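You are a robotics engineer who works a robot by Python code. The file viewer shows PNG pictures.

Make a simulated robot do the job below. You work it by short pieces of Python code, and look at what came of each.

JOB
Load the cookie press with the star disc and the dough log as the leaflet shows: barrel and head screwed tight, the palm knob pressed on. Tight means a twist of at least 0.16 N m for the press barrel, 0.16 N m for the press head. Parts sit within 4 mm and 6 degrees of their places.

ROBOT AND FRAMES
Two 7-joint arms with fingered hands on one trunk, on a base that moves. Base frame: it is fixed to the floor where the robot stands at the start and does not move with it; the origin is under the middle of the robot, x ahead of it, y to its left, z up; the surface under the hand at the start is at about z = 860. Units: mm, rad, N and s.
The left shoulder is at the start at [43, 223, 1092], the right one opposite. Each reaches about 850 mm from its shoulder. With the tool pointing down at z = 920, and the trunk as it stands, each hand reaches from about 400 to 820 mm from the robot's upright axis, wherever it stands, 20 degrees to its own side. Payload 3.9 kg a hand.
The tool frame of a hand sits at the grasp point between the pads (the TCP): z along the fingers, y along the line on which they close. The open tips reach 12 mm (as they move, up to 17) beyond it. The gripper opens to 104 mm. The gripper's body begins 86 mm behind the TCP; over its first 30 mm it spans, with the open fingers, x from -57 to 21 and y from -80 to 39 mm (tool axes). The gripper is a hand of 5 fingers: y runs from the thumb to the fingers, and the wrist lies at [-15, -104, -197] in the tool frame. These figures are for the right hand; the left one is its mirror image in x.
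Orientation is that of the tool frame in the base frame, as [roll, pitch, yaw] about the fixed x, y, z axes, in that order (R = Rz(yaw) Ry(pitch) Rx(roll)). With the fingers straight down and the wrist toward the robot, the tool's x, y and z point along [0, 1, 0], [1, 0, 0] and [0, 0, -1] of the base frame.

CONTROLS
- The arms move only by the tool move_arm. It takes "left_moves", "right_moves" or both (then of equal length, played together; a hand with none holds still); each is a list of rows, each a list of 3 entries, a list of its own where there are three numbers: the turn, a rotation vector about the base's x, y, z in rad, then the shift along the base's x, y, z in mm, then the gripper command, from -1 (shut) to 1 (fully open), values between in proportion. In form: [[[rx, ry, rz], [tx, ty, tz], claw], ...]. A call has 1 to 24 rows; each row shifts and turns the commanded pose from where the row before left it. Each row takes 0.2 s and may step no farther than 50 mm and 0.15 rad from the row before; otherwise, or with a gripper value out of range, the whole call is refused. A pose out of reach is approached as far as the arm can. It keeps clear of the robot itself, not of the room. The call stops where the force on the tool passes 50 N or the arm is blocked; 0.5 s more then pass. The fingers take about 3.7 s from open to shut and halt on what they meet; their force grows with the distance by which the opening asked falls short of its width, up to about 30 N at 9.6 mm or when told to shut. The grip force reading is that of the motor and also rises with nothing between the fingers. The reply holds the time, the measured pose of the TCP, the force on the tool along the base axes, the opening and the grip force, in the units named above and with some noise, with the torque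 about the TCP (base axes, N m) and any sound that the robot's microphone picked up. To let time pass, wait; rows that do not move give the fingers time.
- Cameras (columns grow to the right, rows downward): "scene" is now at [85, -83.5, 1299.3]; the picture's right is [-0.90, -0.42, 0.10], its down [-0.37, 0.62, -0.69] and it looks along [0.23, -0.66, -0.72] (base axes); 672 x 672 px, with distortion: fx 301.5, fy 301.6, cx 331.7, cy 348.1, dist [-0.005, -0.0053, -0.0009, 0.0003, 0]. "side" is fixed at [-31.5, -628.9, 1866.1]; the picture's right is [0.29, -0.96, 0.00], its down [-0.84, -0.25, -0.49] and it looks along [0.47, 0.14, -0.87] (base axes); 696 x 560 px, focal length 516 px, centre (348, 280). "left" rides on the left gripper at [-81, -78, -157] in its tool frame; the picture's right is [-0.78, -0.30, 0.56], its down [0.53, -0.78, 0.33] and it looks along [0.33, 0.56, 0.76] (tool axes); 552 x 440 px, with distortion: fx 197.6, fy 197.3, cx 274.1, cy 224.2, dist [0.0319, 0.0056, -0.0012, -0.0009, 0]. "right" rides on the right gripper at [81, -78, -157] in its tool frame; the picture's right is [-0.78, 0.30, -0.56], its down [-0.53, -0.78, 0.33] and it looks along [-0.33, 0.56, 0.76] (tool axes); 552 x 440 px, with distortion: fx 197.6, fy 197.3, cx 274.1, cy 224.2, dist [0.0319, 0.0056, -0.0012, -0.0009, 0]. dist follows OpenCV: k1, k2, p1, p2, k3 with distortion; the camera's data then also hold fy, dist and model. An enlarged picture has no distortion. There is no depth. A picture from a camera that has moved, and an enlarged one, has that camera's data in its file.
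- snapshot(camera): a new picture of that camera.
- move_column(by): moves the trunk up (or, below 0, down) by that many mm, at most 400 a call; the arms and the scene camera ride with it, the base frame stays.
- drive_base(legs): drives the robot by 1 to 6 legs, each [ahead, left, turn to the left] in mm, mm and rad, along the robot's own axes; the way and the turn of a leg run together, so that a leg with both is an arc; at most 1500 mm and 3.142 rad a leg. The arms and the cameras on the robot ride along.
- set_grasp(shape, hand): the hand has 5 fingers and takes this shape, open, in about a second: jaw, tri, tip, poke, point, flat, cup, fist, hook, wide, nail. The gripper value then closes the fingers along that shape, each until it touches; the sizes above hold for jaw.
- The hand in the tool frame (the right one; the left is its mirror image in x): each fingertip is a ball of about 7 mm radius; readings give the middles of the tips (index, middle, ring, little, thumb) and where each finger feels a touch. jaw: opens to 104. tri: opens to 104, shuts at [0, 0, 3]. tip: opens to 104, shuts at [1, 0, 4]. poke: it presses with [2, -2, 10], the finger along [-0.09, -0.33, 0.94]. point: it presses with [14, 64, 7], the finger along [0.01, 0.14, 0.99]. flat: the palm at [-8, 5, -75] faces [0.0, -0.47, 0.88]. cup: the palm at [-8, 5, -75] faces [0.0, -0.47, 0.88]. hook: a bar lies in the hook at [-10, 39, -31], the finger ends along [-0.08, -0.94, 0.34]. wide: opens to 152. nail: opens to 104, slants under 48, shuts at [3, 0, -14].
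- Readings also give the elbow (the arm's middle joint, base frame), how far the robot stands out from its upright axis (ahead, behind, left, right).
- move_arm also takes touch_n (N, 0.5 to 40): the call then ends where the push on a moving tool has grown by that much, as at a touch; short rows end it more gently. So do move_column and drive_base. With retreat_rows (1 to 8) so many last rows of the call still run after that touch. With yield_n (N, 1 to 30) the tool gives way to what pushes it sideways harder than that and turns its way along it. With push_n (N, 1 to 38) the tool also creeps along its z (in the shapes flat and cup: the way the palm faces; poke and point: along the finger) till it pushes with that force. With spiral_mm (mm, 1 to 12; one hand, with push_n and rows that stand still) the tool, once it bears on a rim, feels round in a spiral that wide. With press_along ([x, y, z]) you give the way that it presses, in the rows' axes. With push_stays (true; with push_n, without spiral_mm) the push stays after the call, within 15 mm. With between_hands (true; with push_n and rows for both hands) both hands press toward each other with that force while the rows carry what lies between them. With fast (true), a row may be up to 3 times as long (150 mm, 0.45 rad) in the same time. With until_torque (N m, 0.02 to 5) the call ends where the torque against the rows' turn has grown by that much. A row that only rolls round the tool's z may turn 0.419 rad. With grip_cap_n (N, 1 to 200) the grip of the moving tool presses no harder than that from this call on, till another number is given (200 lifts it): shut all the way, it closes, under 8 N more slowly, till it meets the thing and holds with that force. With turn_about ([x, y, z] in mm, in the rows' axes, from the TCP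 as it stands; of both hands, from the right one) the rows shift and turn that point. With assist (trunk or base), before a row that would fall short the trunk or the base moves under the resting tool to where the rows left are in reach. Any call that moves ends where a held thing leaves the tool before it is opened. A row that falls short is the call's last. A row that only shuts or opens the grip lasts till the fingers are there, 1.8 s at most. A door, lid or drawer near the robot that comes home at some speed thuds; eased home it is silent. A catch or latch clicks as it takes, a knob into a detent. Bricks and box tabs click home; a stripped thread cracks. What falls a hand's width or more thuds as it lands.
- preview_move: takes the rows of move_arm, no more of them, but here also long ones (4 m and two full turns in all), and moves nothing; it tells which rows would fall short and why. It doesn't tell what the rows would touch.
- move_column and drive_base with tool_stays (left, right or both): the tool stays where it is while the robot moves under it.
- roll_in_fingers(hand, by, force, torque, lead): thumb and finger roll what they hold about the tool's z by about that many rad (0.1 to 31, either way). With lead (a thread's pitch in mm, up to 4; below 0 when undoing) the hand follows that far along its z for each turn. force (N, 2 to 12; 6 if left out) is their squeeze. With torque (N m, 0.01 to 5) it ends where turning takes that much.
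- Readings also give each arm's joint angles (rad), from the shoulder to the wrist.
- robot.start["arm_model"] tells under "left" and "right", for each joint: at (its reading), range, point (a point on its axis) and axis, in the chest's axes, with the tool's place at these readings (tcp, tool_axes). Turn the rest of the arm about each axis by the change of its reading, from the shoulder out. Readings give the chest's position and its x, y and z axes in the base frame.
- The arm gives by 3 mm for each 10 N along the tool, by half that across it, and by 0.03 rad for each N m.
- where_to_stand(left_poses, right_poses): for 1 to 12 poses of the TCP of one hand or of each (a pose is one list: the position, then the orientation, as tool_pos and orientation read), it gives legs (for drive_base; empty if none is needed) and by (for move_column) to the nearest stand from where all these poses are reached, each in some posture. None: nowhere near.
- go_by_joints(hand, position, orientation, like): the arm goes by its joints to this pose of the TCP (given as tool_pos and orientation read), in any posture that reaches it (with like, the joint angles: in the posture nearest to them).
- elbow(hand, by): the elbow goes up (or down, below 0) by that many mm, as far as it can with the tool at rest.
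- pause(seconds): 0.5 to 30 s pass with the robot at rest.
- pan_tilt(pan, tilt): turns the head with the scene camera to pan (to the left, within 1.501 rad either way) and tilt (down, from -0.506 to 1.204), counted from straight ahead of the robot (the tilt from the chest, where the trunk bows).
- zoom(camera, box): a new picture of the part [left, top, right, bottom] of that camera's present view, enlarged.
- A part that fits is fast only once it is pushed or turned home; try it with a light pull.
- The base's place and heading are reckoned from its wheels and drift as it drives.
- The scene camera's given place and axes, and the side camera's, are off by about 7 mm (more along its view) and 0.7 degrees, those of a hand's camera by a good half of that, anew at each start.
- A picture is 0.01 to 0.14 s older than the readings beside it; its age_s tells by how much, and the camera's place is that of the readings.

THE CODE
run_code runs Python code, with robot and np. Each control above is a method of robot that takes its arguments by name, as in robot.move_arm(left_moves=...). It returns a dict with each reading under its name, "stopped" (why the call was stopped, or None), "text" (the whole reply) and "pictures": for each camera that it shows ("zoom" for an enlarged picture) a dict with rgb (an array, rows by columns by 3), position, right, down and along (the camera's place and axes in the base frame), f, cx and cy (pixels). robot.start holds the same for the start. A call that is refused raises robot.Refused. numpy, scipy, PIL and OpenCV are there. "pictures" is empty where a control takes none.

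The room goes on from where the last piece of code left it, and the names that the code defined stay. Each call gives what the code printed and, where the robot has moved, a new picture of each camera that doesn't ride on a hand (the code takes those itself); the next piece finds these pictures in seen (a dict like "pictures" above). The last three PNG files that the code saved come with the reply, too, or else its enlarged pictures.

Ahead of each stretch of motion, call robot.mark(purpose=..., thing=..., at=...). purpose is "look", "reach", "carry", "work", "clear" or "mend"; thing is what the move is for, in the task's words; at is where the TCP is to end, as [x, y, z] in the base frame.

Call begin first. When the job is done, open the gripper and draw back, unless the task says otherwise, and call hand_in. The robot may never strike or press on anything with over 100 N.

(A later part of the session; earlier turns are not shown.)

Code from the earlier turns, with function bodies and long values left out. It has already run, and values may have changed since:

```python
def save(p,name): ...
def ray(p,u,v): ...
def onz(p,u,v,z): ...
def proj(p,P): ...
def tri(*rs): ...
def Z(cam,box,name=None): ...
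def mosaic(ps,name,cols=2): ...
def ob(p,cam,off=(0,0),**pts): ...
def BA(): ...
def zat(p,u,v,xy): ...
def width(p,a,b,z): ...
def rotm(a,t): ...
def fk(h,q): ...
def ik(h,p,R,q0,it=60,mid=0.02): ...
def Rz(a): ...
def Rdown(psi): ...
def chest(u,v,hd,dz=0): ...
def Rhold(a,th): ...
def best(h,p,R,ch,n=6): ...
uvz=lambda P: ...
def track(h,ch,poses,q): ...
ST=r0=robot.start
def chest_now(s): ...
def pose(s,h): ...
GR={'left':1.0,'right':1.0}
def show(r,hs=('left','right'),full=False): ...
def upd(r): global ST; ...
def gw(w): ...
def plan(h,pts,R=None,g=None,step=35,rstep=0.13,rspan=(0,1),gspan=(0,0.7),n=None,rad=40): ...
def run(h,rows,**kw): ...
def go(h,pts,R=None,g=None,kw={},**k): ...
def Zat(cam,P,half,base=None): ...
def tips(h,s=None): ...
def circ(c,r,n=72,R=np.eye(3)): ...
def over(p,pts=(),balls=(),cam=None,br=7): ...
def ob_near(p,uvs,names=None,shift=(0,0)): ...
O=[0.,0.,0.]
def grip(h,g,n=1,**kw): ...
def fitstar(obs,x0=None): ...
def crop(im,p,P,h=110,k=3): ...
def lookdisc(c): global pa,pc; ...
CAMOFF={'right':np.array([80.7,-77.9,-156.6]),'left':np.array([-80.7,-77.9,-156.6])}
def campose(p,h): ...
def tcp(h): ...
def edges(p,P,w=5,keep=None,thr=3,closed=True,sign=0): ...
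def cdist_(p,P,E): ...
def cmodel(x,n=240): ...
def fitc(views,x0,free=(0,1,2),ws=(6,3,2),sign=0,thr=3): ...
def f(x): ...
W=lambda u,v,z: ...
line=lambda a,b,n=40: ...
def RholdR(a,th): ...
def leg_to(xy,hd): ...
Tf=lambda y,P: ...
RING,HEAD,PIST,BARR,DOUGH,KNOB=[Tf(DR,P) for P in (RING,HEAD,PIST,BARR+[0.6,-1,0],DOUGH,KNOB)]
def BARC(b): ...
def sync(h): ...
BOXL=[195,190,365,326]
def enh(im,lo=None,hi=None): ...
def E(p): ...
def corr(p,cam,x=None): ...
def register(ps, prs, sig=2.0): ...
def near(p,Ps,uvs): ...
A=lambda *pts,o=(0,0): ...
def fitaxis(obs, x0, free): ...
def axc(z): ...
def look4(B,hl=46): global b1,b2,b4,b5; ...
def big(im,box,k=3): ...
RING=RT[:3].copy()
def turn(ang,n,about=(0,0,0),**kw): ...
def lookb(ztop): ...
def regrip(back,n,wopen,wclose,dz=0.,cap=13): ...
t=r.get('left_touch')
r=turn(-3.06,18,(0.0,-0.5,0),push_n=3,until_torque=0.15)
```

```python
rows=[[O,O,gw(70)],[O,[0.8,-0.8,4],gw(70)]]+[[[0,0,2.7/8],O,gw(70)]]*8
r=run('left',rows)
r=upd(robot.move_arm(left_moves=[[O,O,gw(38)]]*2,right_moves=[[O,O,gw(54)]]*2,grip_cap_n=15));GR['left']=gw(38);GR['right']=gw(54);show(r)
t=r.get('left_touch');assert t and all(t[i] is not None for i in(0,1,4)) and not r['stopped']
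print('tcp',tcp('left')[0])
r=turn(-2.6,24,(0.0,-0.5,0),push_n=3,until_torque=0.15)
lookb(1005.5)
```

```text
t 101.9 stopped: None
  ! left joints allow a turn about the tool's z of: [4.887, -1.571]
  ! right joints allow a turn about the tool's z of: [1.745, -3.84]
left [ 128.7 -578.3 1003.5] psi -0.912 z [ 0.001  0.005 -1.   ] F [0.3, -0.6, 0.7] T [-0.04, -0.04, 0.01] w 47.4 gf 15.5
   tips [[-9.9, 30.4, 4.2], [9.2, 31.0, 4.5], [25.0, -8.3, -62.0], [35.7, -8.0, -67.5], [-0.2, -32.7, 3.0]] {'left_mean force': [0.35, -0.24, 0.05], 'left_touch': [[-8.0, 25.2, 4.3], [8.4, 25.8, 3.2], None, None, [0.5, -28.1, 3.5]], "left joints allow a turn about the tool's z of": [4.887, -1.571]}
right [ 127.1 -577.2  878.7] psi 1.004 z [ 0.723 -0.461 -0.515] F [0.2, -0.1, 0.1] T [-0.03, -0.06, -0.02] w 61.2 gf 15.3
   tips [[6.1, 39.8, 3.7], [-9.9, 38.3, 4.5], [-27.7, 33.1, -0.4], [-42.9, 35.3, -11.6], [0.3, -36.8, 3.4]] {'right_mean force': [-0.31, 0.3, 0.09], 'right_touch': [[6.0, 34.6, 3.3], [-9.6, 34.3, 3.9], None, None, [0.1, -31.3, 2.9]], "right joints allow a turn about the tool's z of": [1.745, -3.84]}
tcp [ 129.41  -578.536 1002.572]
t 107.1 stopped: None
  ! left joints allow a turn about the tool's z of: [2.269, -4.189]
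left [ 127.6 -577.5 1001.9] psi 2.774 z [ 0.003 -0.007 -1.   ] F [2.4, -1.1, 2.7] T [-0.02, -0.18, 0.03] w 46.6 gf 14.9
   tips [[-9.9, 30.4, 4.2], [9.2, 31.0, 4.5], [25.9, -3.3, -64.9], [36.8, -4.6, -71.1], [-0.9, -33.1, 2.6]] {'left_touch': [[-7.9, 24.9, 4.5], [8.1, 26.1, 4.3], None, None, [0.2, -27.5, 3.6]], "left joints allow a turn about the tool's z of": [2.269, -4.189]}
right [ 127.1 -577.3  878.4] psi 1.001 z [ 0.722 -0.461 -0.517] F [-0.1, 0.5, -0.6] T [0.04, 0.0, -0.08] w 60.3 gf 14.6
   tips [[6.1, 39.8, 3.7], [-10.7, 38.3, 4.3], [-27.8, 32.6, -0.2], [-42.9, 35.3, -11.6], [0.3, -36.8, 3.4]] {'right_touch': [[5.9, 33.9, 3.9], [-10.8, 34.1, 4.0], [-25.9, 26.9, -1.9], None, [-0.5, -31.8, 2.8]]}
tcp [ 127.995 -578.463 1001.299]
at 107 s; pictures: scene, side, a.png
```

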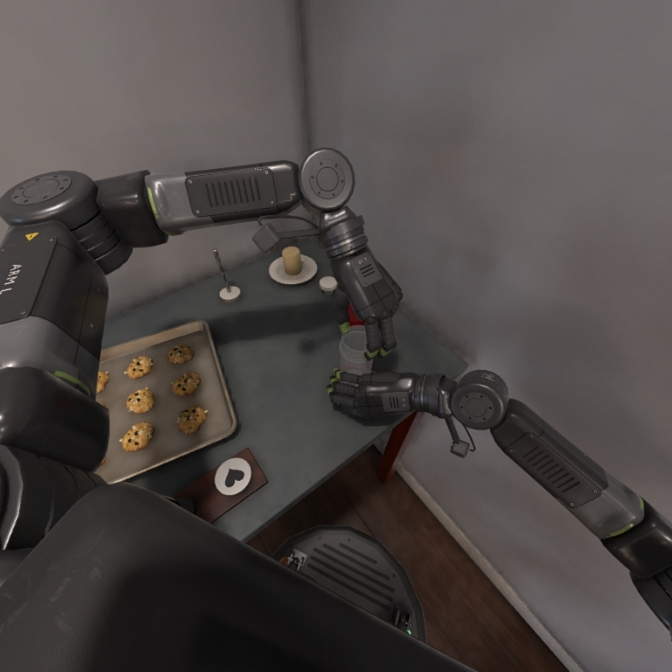

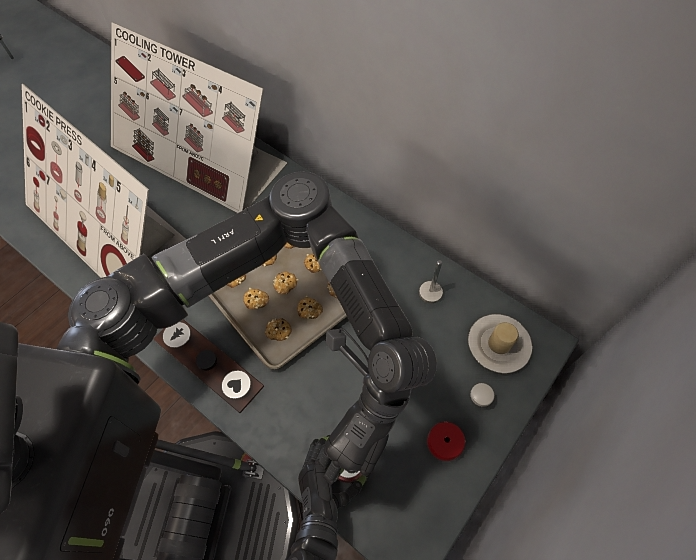

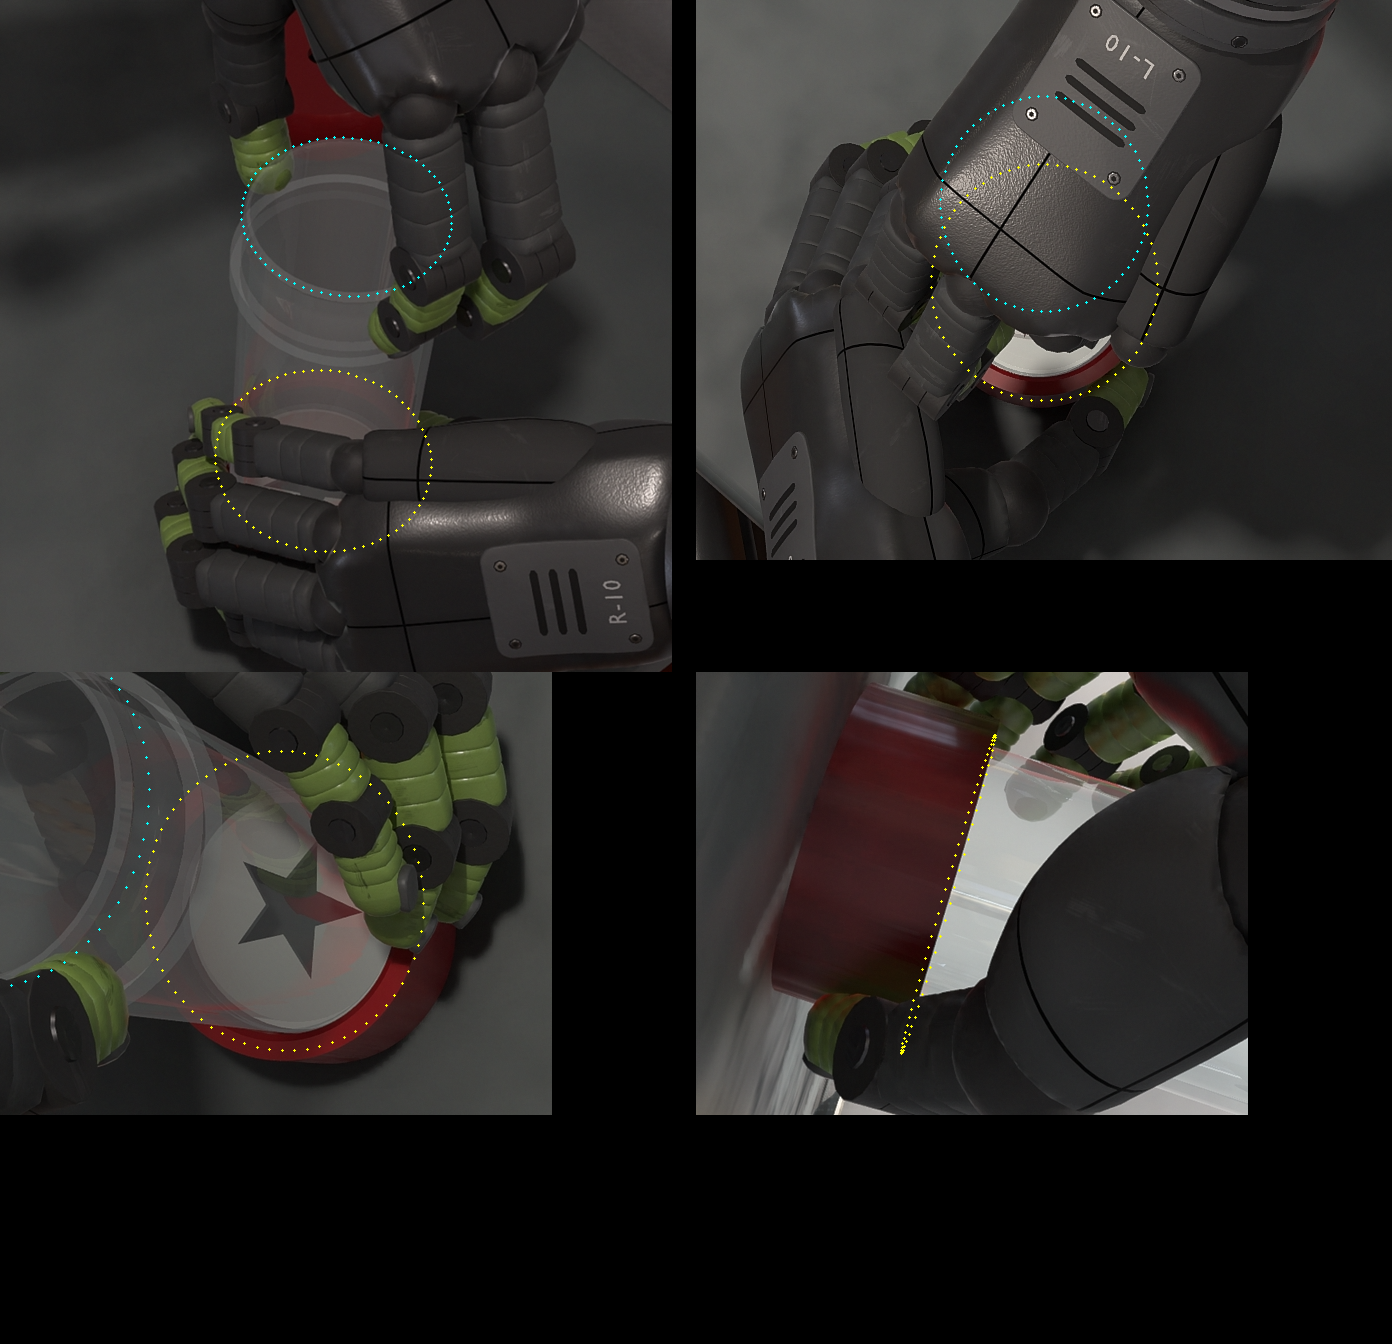

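```python
r=turn(-1.1,11,(0.0,-0.5,0),push_n=3,until_torque=0.13);print(r['left_joint angles'],uvz(np.array(r['left_elbow'])))
lookb(1005)
```

```text
t 108.5 stopped: stopped in row 4 (left hand): the torque grew by the amount asked; the commanded pose is now the measured one
  ! left joints allow a turn about the tool's z of: [1.92, -4.538]
  ! stopped in row 4 (left hand): the torque grew by the amount asked; the commanded pose is now the measured one
left [ 128.6 -578.9 1000.7] psi 2.478 z [-0.002 -0.009 -1.   ] F [1.3, -0.1, -0.1] T [-0.08, -0.11, 0.09] w 46.7 gf 15.0
   tips [[-9.9, 30.4, 4.2], [8.8, 29.7, 3.9], [25.9, -3.3, -64.9], [36.8, -4.6, -71.1], [-0.9, -33.1, 2.6]] {'left_touch': [[-7.7, 24.7, 4.2], [8.1, 26.2, 3.7], None, None, [-1.2, -29.2, 2.8]], "left joints allow a turn about the tool's z of": [1.92, -4.538]}
right [ 127.1 -577.4  878.4] psi 0.994 z [ 0.717 -0.467 -0.517] F [-2.3, 0.1, 0.2] T [0.06, -0.02, -0.07] w 60.3 gf 15.4
   tips [[6.1, 39.8, 3.7], [-10.7, 38.3, 4.3], [-28.3, 31.9, 0.7], [-42.9, 35.3, -11.6], [0.3, -36.8, 3.4]] {'right_touch': [[6.0, 33.7, 4.3], [-9.7, 34.3, 5.3], [-25.8, 26.6, -2.3], None, [-0.3, -31.7, 2.7]]}
tcp [ 129.637 -578.779 1000.61 ]
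[1.67, 0.705, -1.539, 1.676, 2.25, -1.513, -1.403] [ 540. -256. 1182.]
at 109 s; pictures: scene, side, a.png
```

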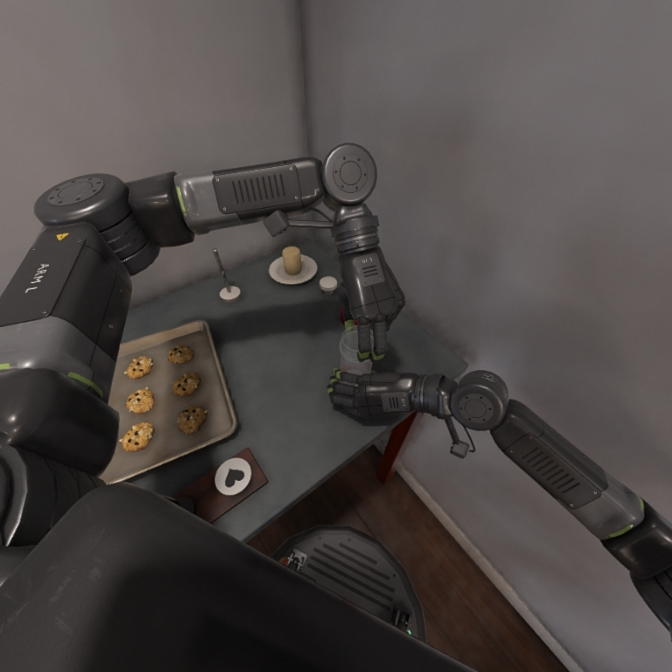

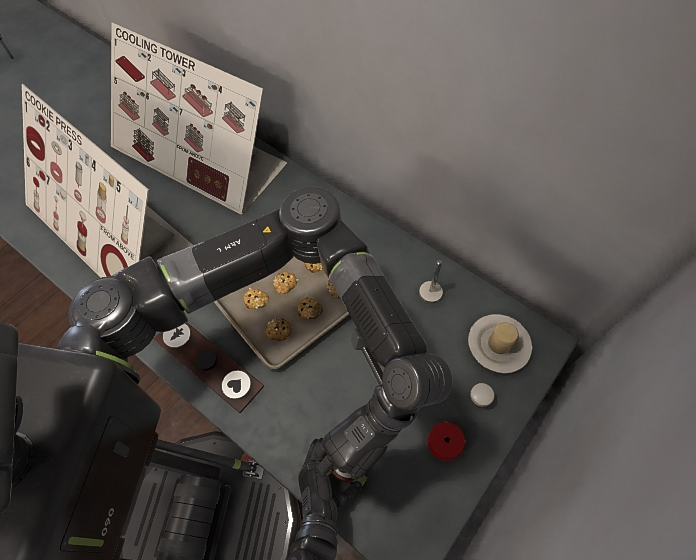

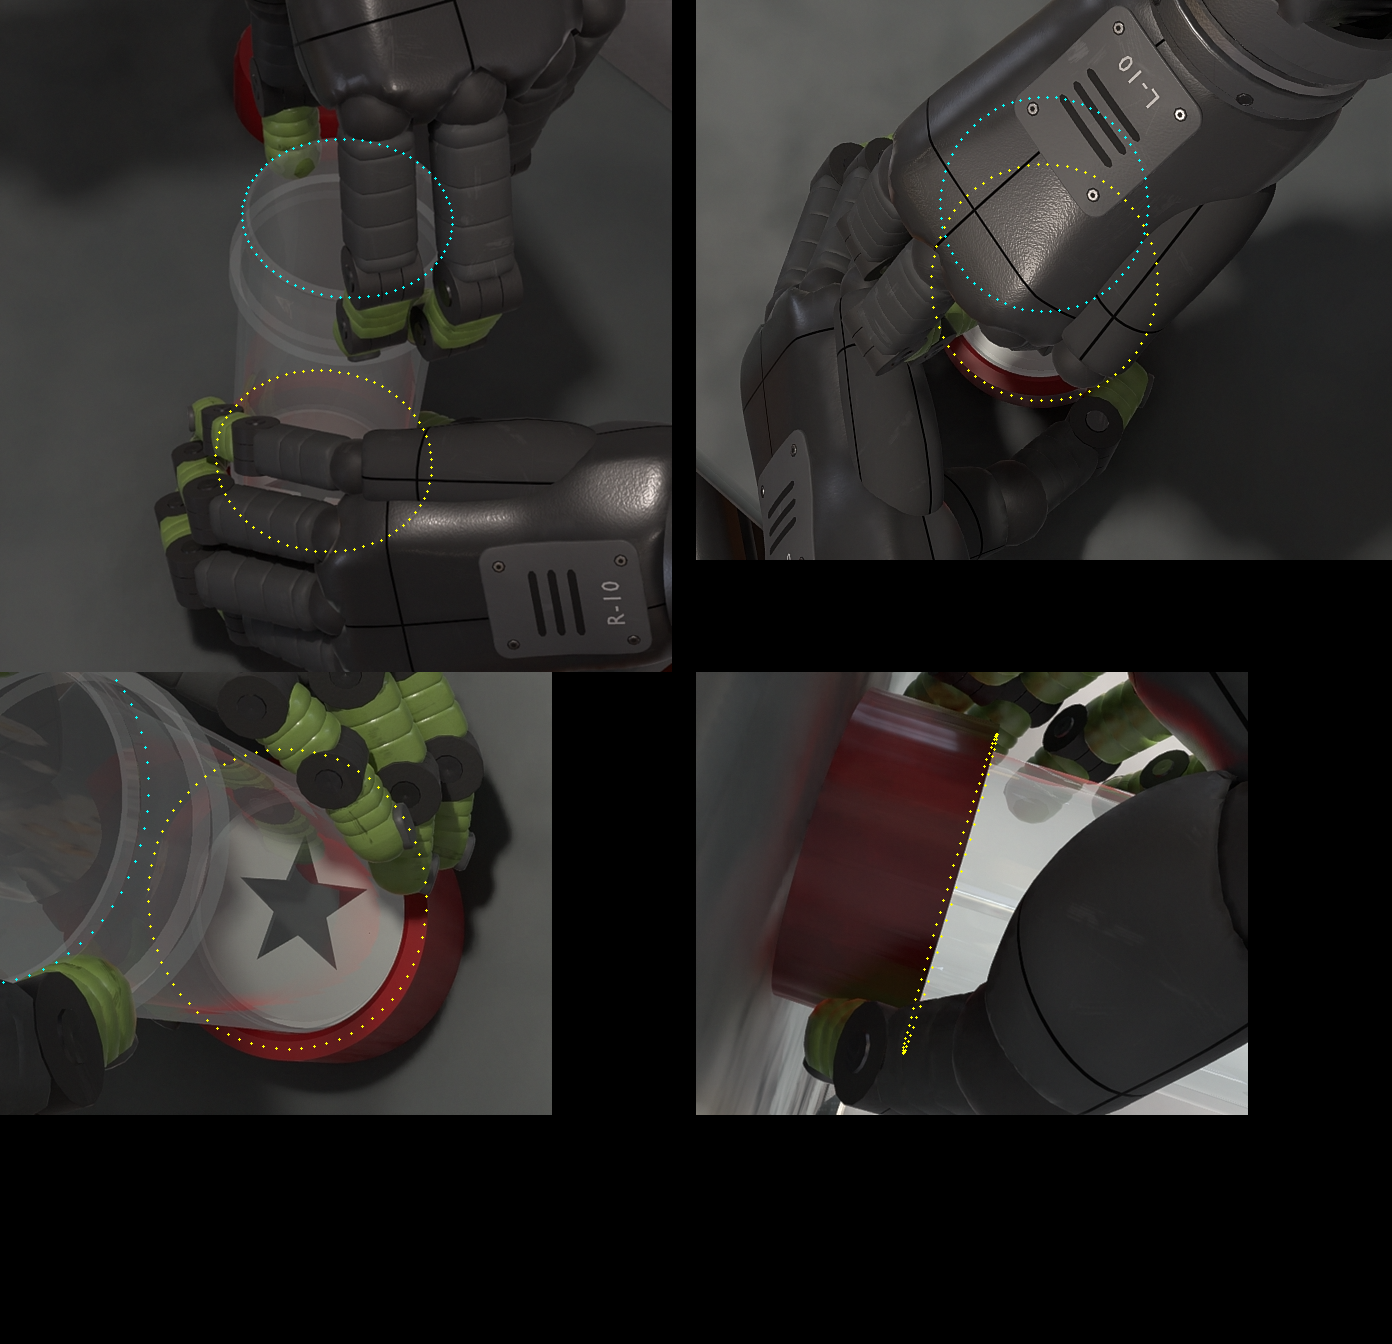

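```python
def tighten(target,step=0.04,nmax=8,about=(0,-0.5,0)):
    for i in range(nmax):
        p,R=pose(ST,'left')
        r=run('left',[[[0,0,-step/2],O,GR['left']]]*2,turn_about=list(map(float,R@np.array(about,float))))
        p,R=pose(r,'left');print('psi %.3f'%np.arctan2(R[1,1],R[0,1]),r['left_ft_torque'],r['right_ft_torque'],r['left_wrist_force'],r['right_wrist_force'],r['stopped'],[l for l in r['text'].split('\n') if 'sound' in l or 'heard' in l])
        if r['stopped'] or r['left_ft_torque'][2]>=target: break
    show(r);return r
r=tighten(0.26)
lookb(1005)
```

```text
psi 2.440 [-0.04, -0.05, 0.28] [0.04, 0.01, -0.24] [0.3, -0.1, -0.3] [-0.6, 0.9, -0.1] None []
t 109.2 stopped: None
  ! left joints allow a turn about the tool's z of: [1.92, -4.538]
left [ 128.2 -578.9 1000.5] psi 2.440 z [-0.001 -0.013 -1.   ] F [0.3, -0.1, -0.3] T [-0.04, -0.05, 0.28] w 46.5 gf 15.4
   tips [[-9.9, 30.4, 4.2], [8.8, 29.7, 3.9], [25.9, -3.3, -64.9], [36.8, -4.6, -71.1], [-0.9, -32.9, 2.2]] {'left_touch': [[-7.8, 24.9, 4.5], [8.1, 25.9, 4.6], None, None, [-0.8, -29.1, 2.9]], "left joints allow a turn about the tool's z of": [1.92, -4.538]}
right [ 128.3 -579.3  878.2] psi 0.990 z [ 0.716 -0.47  -0.517] F [-0.6, 0.9, -0.1] T [0.04, 0.01, -0.24] w 60.3 gf 14.8
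   tips [[4.7, 39.0, 4.1], [-10.7, 38.3, 4.3], [-28.3, 31.9, 0.7], [-42.9, 35.3, -11.6], [0.3, -36.8, 3.4]] {'right_touch': [[5.7, 34.2, 3.7], [-10.4, 33.3, 3.3], [-25.9, 27.4, -1.5], None, [0.5, -32.3, 2.0]]}
at 109 s; pictures: scene, side, a.png
```

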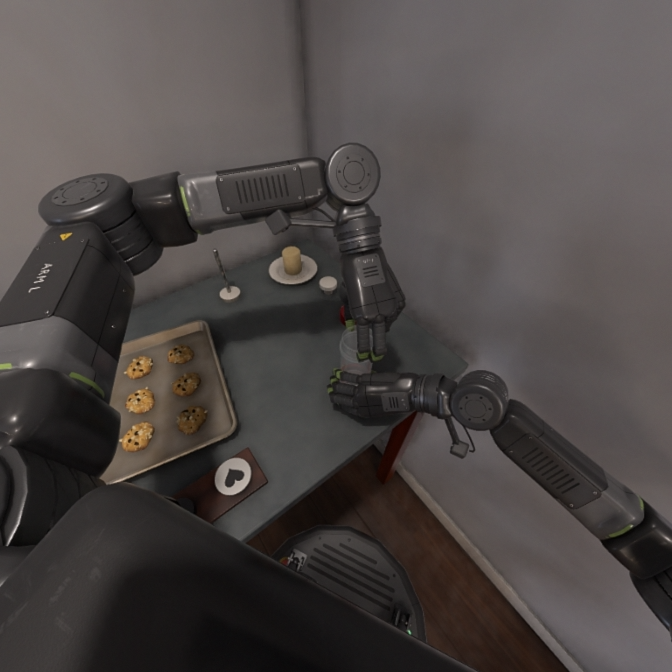

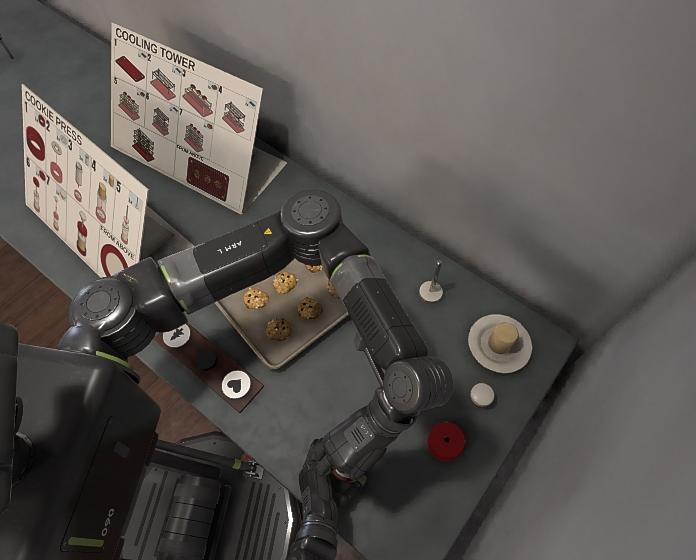

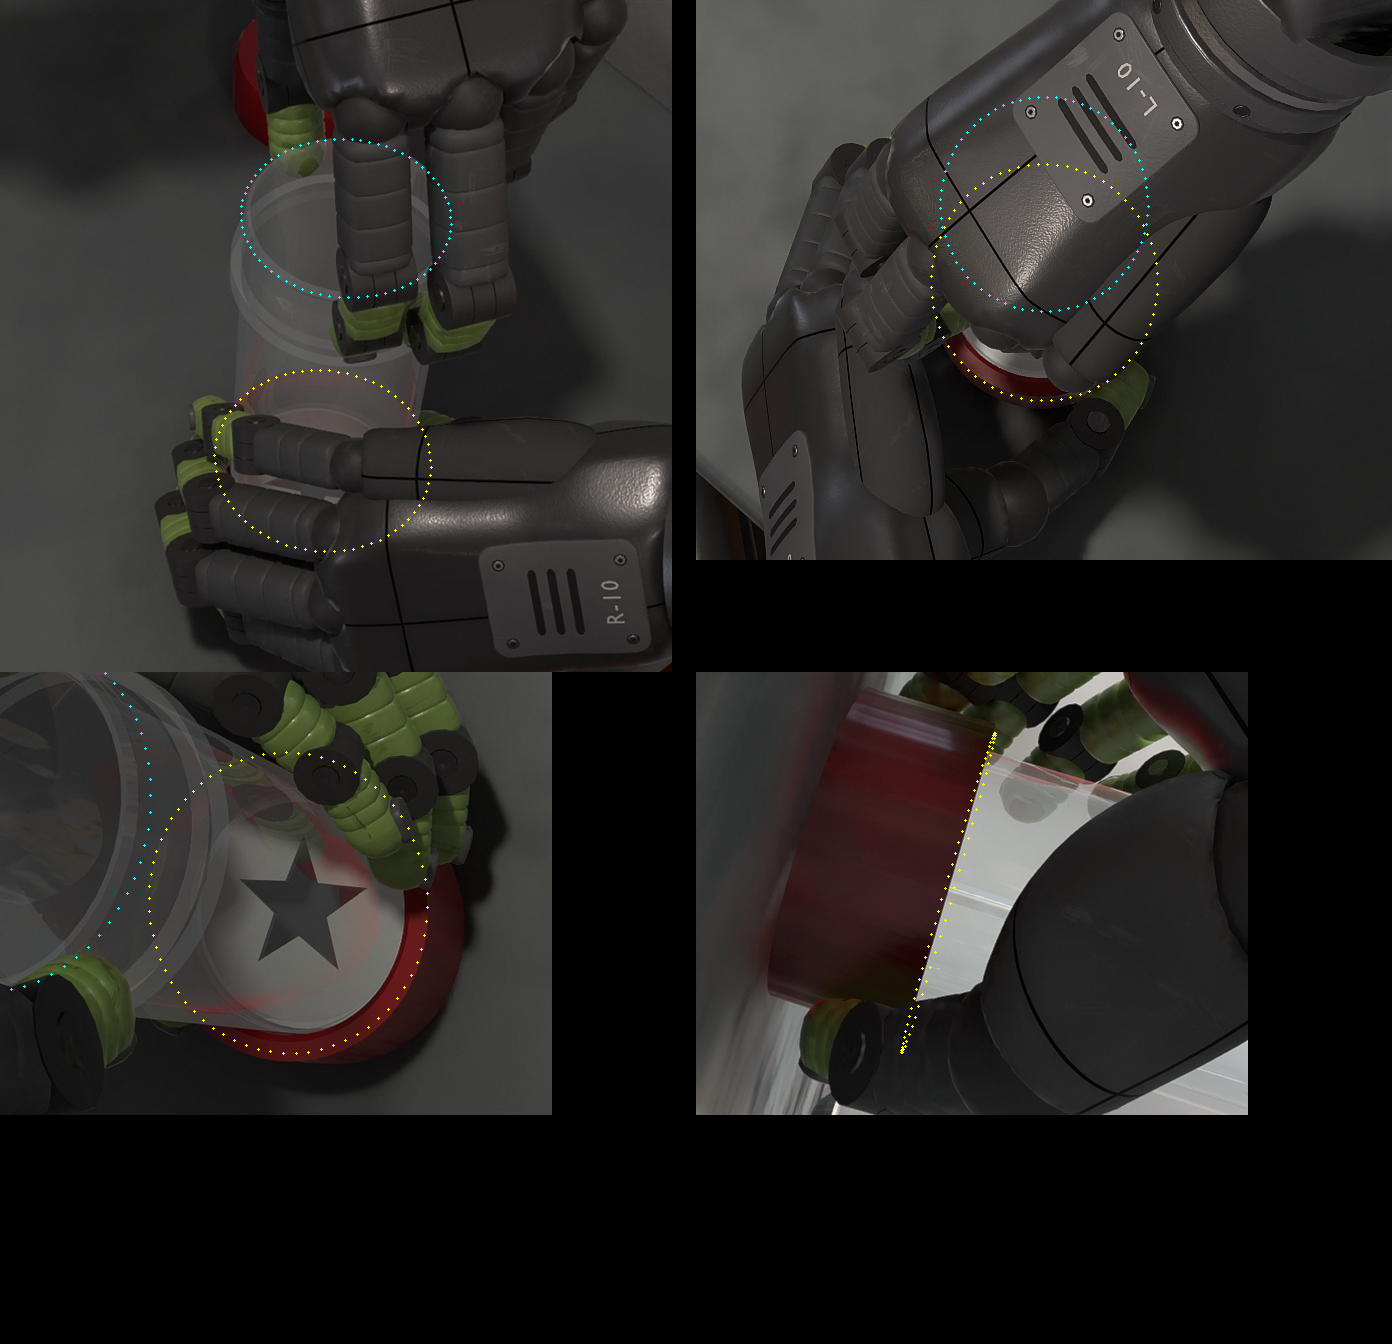

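```python
r=tighten(0.3,step=0.022,nmax=1)
ch=chest_now(ST)
for nm,P,psis in [('dough',DOUGH-[0,0,4],(-1.2,-1.5)),('piston',PIST+[0,0,108],(-0.6,-1.0,-1.4,-1.8)),('head',HEAD-[0,0,6],(-0.8,-1.4)),('knob',KNOB,(-1.3,))]:
    for psi in psis:
        p0,_=pose(ST,'left');N=10;ps0=2.42-2*np.pi
        T=track('left',ch,[(p0+(P-p0)*k/N,Rdown(ps0+(psi-ps0)*k/N)) for k in range(N+1)],ST['left_joint angles']);o=T[-1]
        print(nm,psi,round(o[1],1),round(o[3],2),o[0].round(2),uvz(o[2][3]),uvz(o[2][5]),'cam',uvz(P+Rdown(psi)@CAMOFF['left']))
```

```text
psi 2.418 [-0.07, -0.08, 0.27] [0.02, 0.01, -0.29] [0.8, 0.8, 0.5] [-1.2, 0.0, -0.1] None []
t 109.9 stopped: None
  ! left joints allow a turn about the tool's z of: [1.92, -4.538]
left [ 128.2 -578.7 1000.5] psi 2.418 z [-0.003 -0.007 -1.   ] F [0.8, 0.8, 0.5] T [-0.07, -0.08, 0.27] w 46.5 gf 14.6
   tips [[-9.9, 30.4, 4.2], [8.8, 29.7, 3.9], [25.9, -3.3, -64.9], [36.8, -4.6, -71.1], [-0.9, -32.9, 2.2]] {'left_touch': [[-8.1, 25.3, 4.4], [7.7, 25.6, 3.9], None, None, [-0.8, -28.7, 3.2]], "left joints allow a turn about the tool's z of": [1.92, -4.538]}
right [ 128.2 -579.1  878.2] psi 0.990 z [ 0.716 -0.47  -0.517] F [-1.2, 0.0, -0.1] T [0.02, 0.01, -0.29] w 60.3 gf 15.0
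   tips [[4.7, 39.0, 4.1], [-10.7, 38.3, 4.3], [-28.3, 31.9, 0.7], [-42.9, 35.3, -11.6], [0.3, -36.8, 3.4]] {'right_touch': [[6.1, 33.4, 4.4], [-10.0, 33.7, 3.4], [-26.6, 27.0, -2.3], None, [-0.1, -31.7, 2.4]]}
dough -1.2 0.0 0.94 [ 1.35  0.81 -1.21  1.1   1.   -1.06  0.56] [ 552. -220. 1107.] [ 646. -508. 1119.] cam [ 594. -592. 1079.]
dough -1.5 0.0 0.98 [ 1.32  0.81 -1.14  1.02  1.22 -1.    0.1 ] [ 552. -218. 1103.] [ 675. -494. 1119.] cam [ 600. -559. 1079.]
piston -0.6 0.0 0.56 [ 1.44  1.25 -1.31  1.66  0.91 -1.45  1.24] [ 569.  -81. 1149.] [ 622. -378. 1178.] cam [ 625. -478. 1137.]
piston -1.0 0.0 0.79 [ 1.3   1.33 -1.15  1.65  1.06 -1.22  0.79] [ 564.  -53. 1143.] [ 644. -343. 1178.] cam [ 609. -436. 1137.]
piston -1.4 0.0 0.94 [ 1.24  1.36 -1.08  1.56  1.35 -1.06  0.23] [ 561.  -43. 1142.] [ 679. -319. 1178.] cam [ 610. -391. 1137.]
piston -1.8 0.0 0.89 [ 1.19  1.31 -0.97  1.38  1.66 -1.12 -0.38] [ 563.  -56. 1133.] [ 720. -311. 1178.] cam [ 629. -351. 1137.]
head -0.8 0.0 0.48 [ 1.46  0.58 -1.64  1.63  0.79 -1.53  1.75] [ 523. -291. 1120.] [ 383. -556. 1076.] cam [ 367. -654. 1035.]
head -1.4 0.0 0.76 [ 1.23  0.74 -1.31  1.71  0.74 -1.25  1.05] [ 539. -233. 1072.] [ 431. -516. 1076.] cam [ 363. -588. 1035.]
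knob -1.3 0.0 0.86 [ 1.26  0.77 -1.25  1.43  0.84 -1.14  0.84] [ 545. -226. 1084.] [ 533. -529. 1089.] cam [ 472. -607. 1049.]
at 110 s; pictures: scene, side
```

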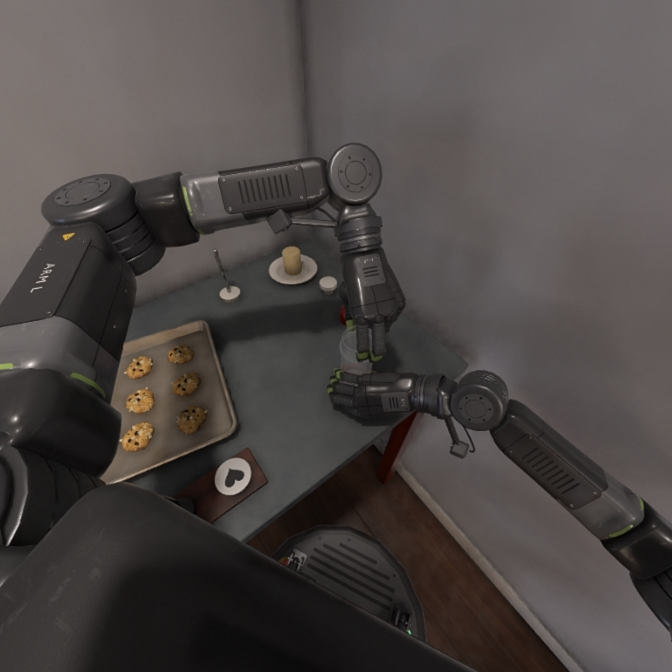

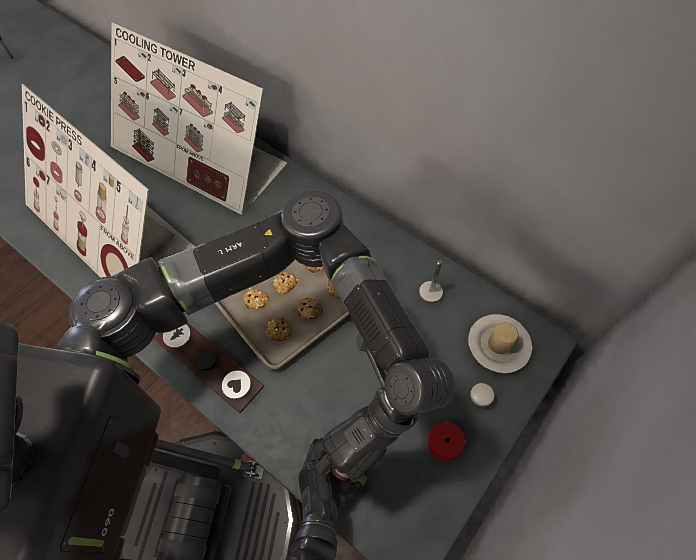

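```python
robot.mark(purpose='reach',thing='dough log',at=[DOUGH[0],DOUGH[1],921])
p=sync('left');GR['left']=gw(70)
rows=[[O,O,gw(70)]]+plan('left',[p+[0,0,55],[DOUGH[0]-25,DOUGH[1]+15,1040],[DOUGH[0],DOUGH[1],958]],Rdown(-1.5),gw(68),step=40,rstep=0.148,rspan=(0.05,0.95),rad=30);print(len(rows))
t=robot.preview_move(left_moves=rows)['text'];print(t);assert t.startswith('every')
r=run('left',rows);show(r,full=True);print(sync('left'))
def DC(d): return [circ(d,20.5),circ(d-[0,0,2.5],23),circ(d-[0,0,58],23)]
pa=Zat('left',DOUGH,80);pb=Zat('scene',DOUGH,56);pc=Zat('side',DOUGH,58)
mosaic([over(q,DC(DOUGH),tips('left')[[0,1,4]]) for q in (pa,pc,pb)],'a.png')
b1=Zat('scene',RING+[0,0,60],56);b4=Zat('side',RING+[0,0,60],58)
mosaic([over(q,[circ(np.r_[RING[:2],1005],27.85),circ(RING,34.1)]) for q in (b1,b4)],'b.png')
```

```text
22
every row is in reach
left fingertips at the last pose, as now bent (base frame): [[436.0, -839.0, 955.0], [454.0, -838.0, 955.0], [469.0, -803.0, 1024.0], [480.0, -802.0, 1030.0], [440.0, -776.0, 957.0]]
t 116.5 stopped: None
  ! left joints allow a turn about the tool's z of: [0.698, -1.571]
left [ 444.  -808.7  958.6] psi -1.513 z [ 0.005 -0.001 -1.   ] F [0.5, 0.0, 0.1] T [0.01, -0.03, 0.01] w 67.6 gf 0.0
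   tips [[-8.9, 41.0, 4.1], [9.2, 40.7, 4.8], [24.9, -6.6, -55.0], [36.3, -8.0, -61.8], [-0.4, -41.7, 2.8]] {"left joints allow a turn about the tool's z of": [0.698, -1.571]}
   q [1.749, 0.833, -1.862, 1.026, 1.669, -0.81, 0.122] elbow uvz [ 555. -215. 1192.] chest [-45.2, -194.5, 1166.4]
right [ 128.  -578.2  878.4] psi 0.999 z [ 0.72  -0.464 -0.517] F [0.6, 0.1, -0.1] T [0.0, 0.06, 0.01] w 60.6 gf 14.6
   tips [[6.0, 39.2, 2.9], [-10.0, 39.1, 3.1], [-28.3, 31.9, 0.7], [-42.9, 35.3, -11.6], [0.2, -38.5, 3.4]] {'right_touch': [[6.5, 34.6, 4.3], [-10.2, 33.7, 4.3], [-27.8, 27.6, -1.6], None, [-0.4, -33.2, 3.3]]}
   q [0.801, 0.435, -1.148, 1.866, 1.41, -0.723, -1.81] elbow uvz [-154. -588.  950.] chest [-45.2, -194.5, 1166.4]
[ 443.184 -808.494  958.263]
at 117 s; pictures: scene, side, a.png, b.png
```

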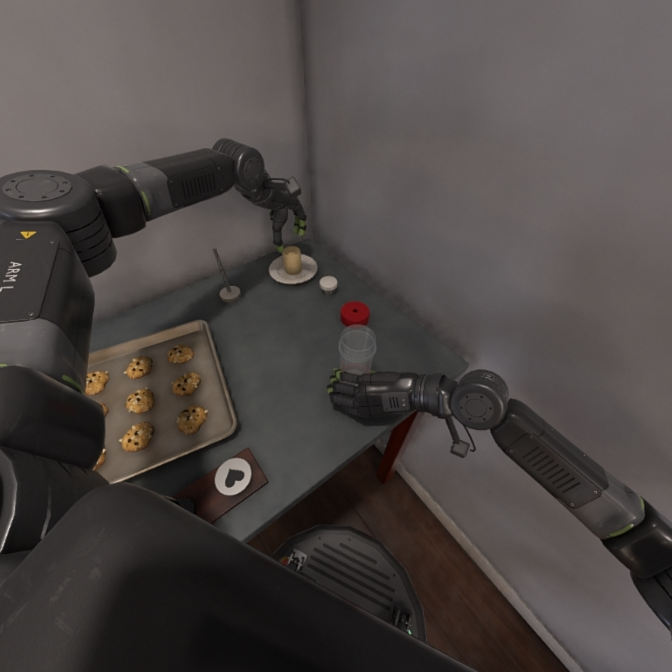

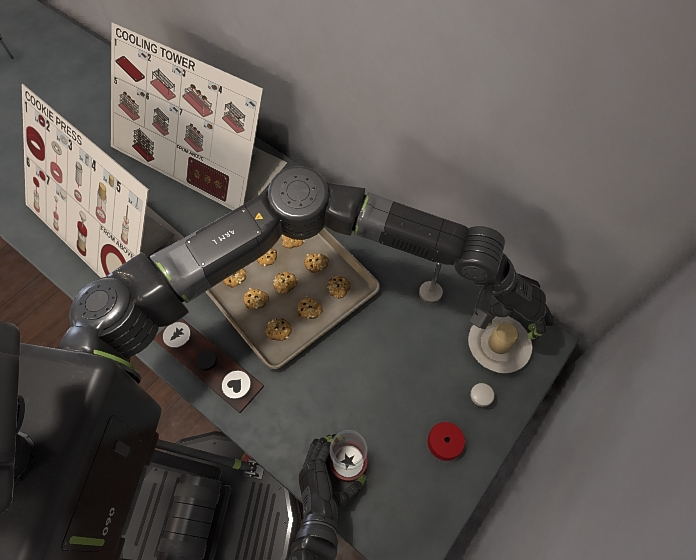

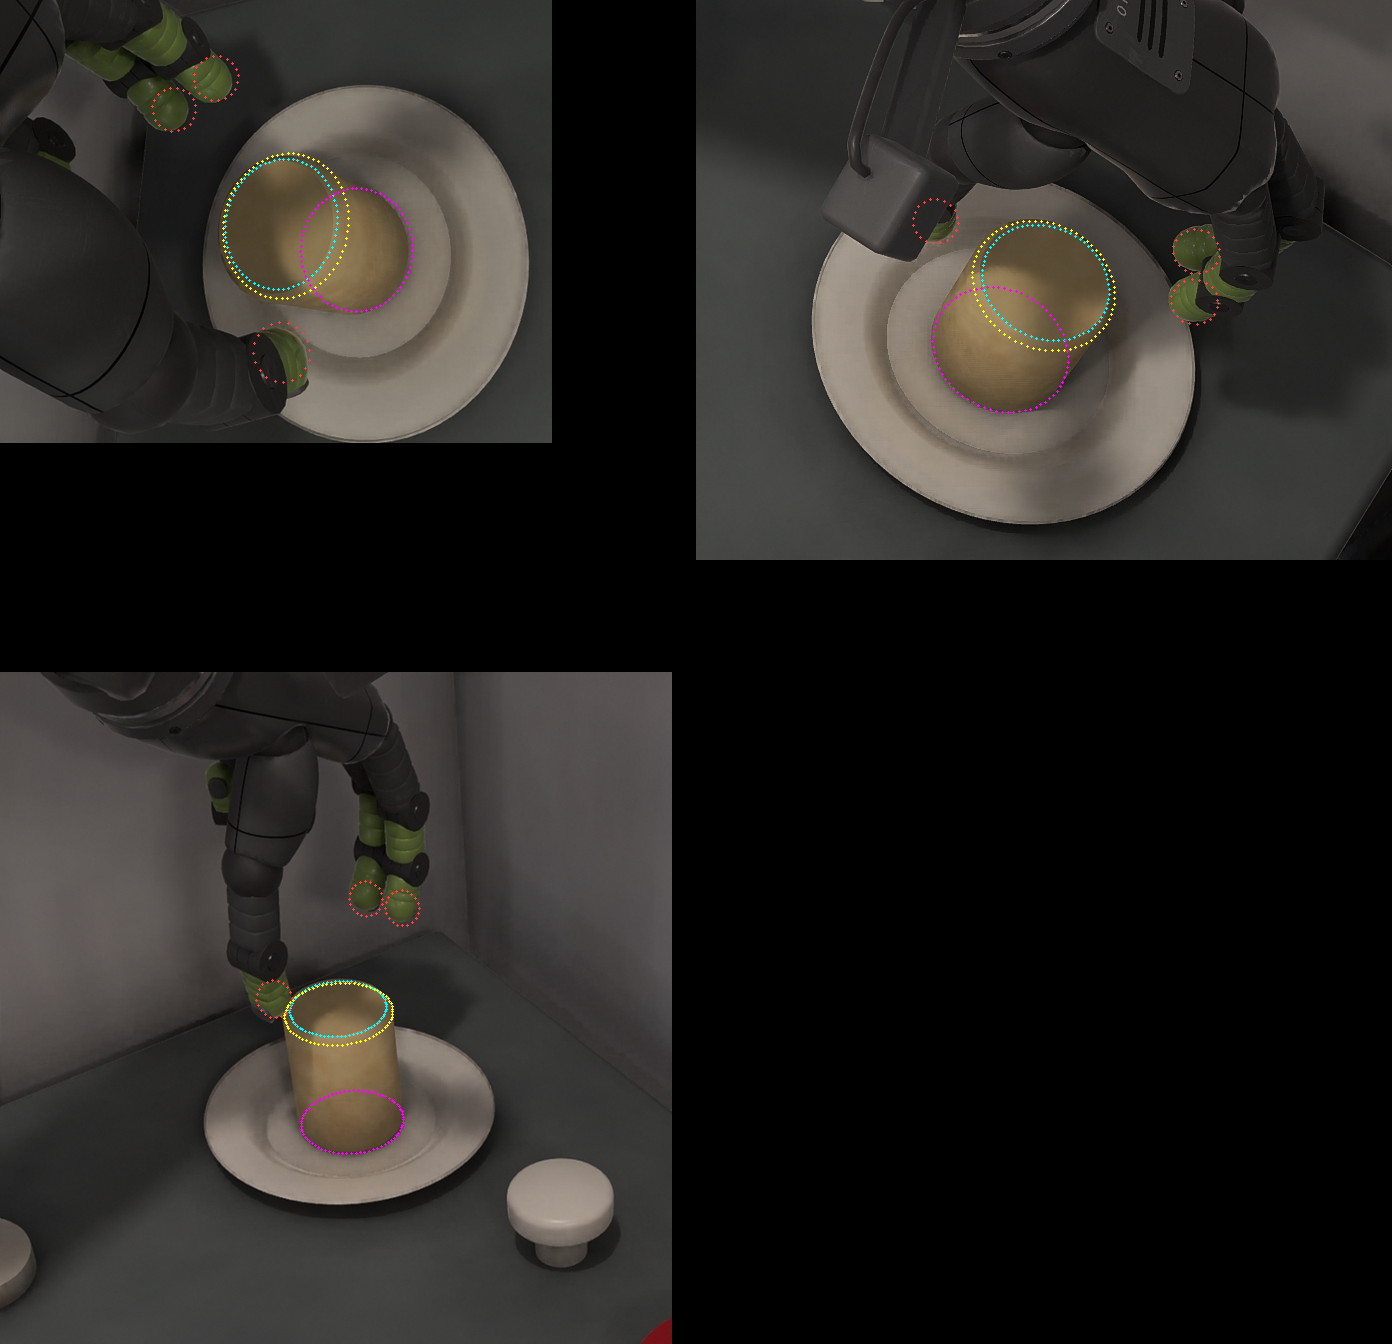

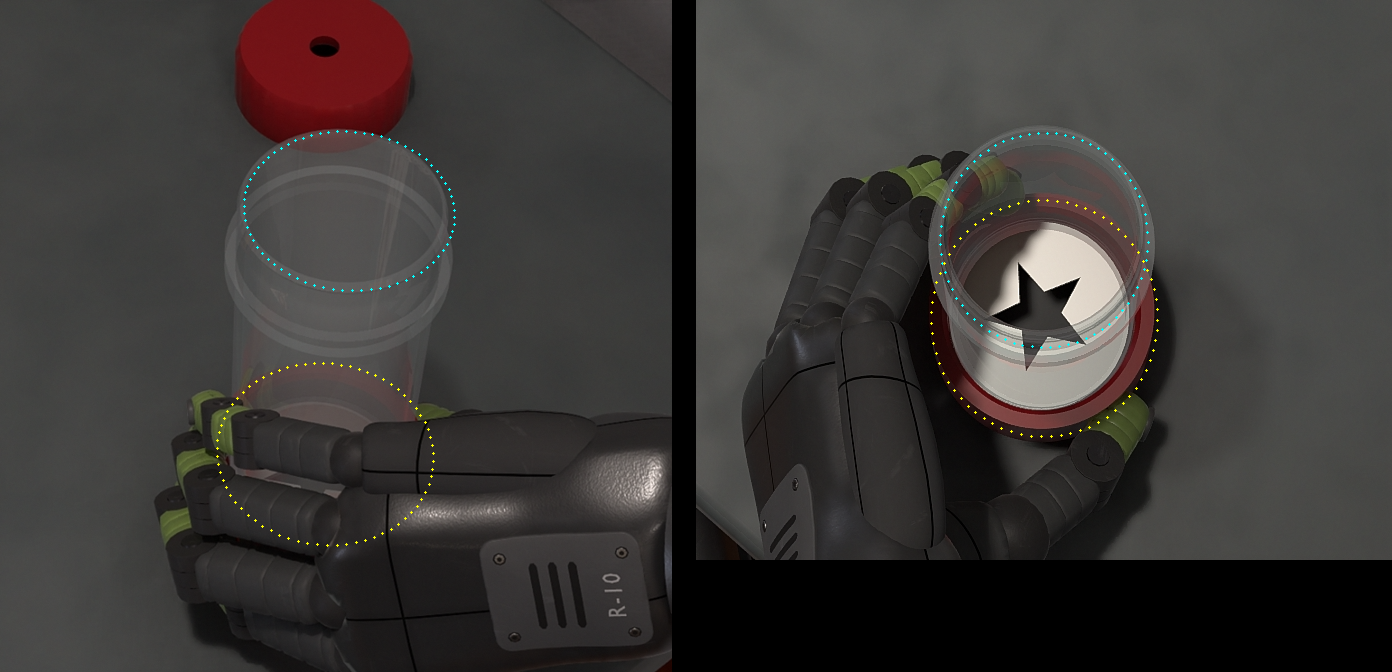

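```python
RING=RING+[1.7,1.8,0];RL=Rdown(-1.5)
tgt=np.r_[DOUGH[:2],920.5]-RL@[0,-0.6,0]
r=run('left',plan('left',[tgt],RL,gw(56),step=14,gspan=(0.4,1))+[[O,O,gw(30)]]*3,grip_cap_n=7);show(r,['left']);p=sync('left');ZPICK=p[2];bl0=Z('left',BOXL)
t=r.get('left_touch');assert t and all(t[i] is not None for i in(0,1,4)) and not r['stopped']
robot.mark(purpose='carry',thing='dough log',at=[RING[0],RING[1],1018])
r=run('left',[[O,[0,0,d],GR['left']] for d in (3,7,10)]);show(r,['left'])
mosaic([bl0,Z('left',BOXL)],'a.png')
```

```text
t 119.2 stopped: None
  ! left joints allow a turn about the tool's z of: [0.524, -1.571]
left [ 444.5 -810.   920.8] psi -1.496 z [-0.004  0.001 -1.   ] F [-0.1, -0.8, -0.4] T [-0.04, -0.03, 0.01] w 41.4 gf 7.2
   tips [[-8.8, 27.5, 3.8], [8.4, 27.9, 4.0], [24.7, -7.1, -63.5], [36.0, -7.4, -69.4], [-0.4, -27.7, 3.9]] {'left_mean force': [0.06, -0.11, 0.3], 'left_touch': [[-6.9, 23.7, 3.4], [6.9, 23.1, 3.7], None, None, [-0.5, -21.8, 3.2]], "left joints allow a turn about the tool's z of": [0.524, -1.571]}
t 120.2 stopped: None
  ! left joints allow a turn about the tool's z of: [0.524, -1.571]
left [ 444.5 -811.7  941. ] psi -1.496 z [-0.004  0.001 -1.   ] F [0.0, -0.1, -0.9] T [0.05, -0.02, -0.01] w 40.3 gf 7.2
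   tips [[-8.8, 27.5, 3.8], [8.4, 27.9, 4.0], [25.2, -5.2, -64.6], [36.6, -6.0, -69.2], [-0.4, -27.7, 3.9]] {'left_touch': [[-7.1, 23.0, 5.0], [7.0, 23.2, 4.7], None, None, [0.0, -21.3, 2.4]], "left joints allow a turn about the tool's z of": [0.524, -1.571]}
at 120 s; pictures: scene, side, a.png
```

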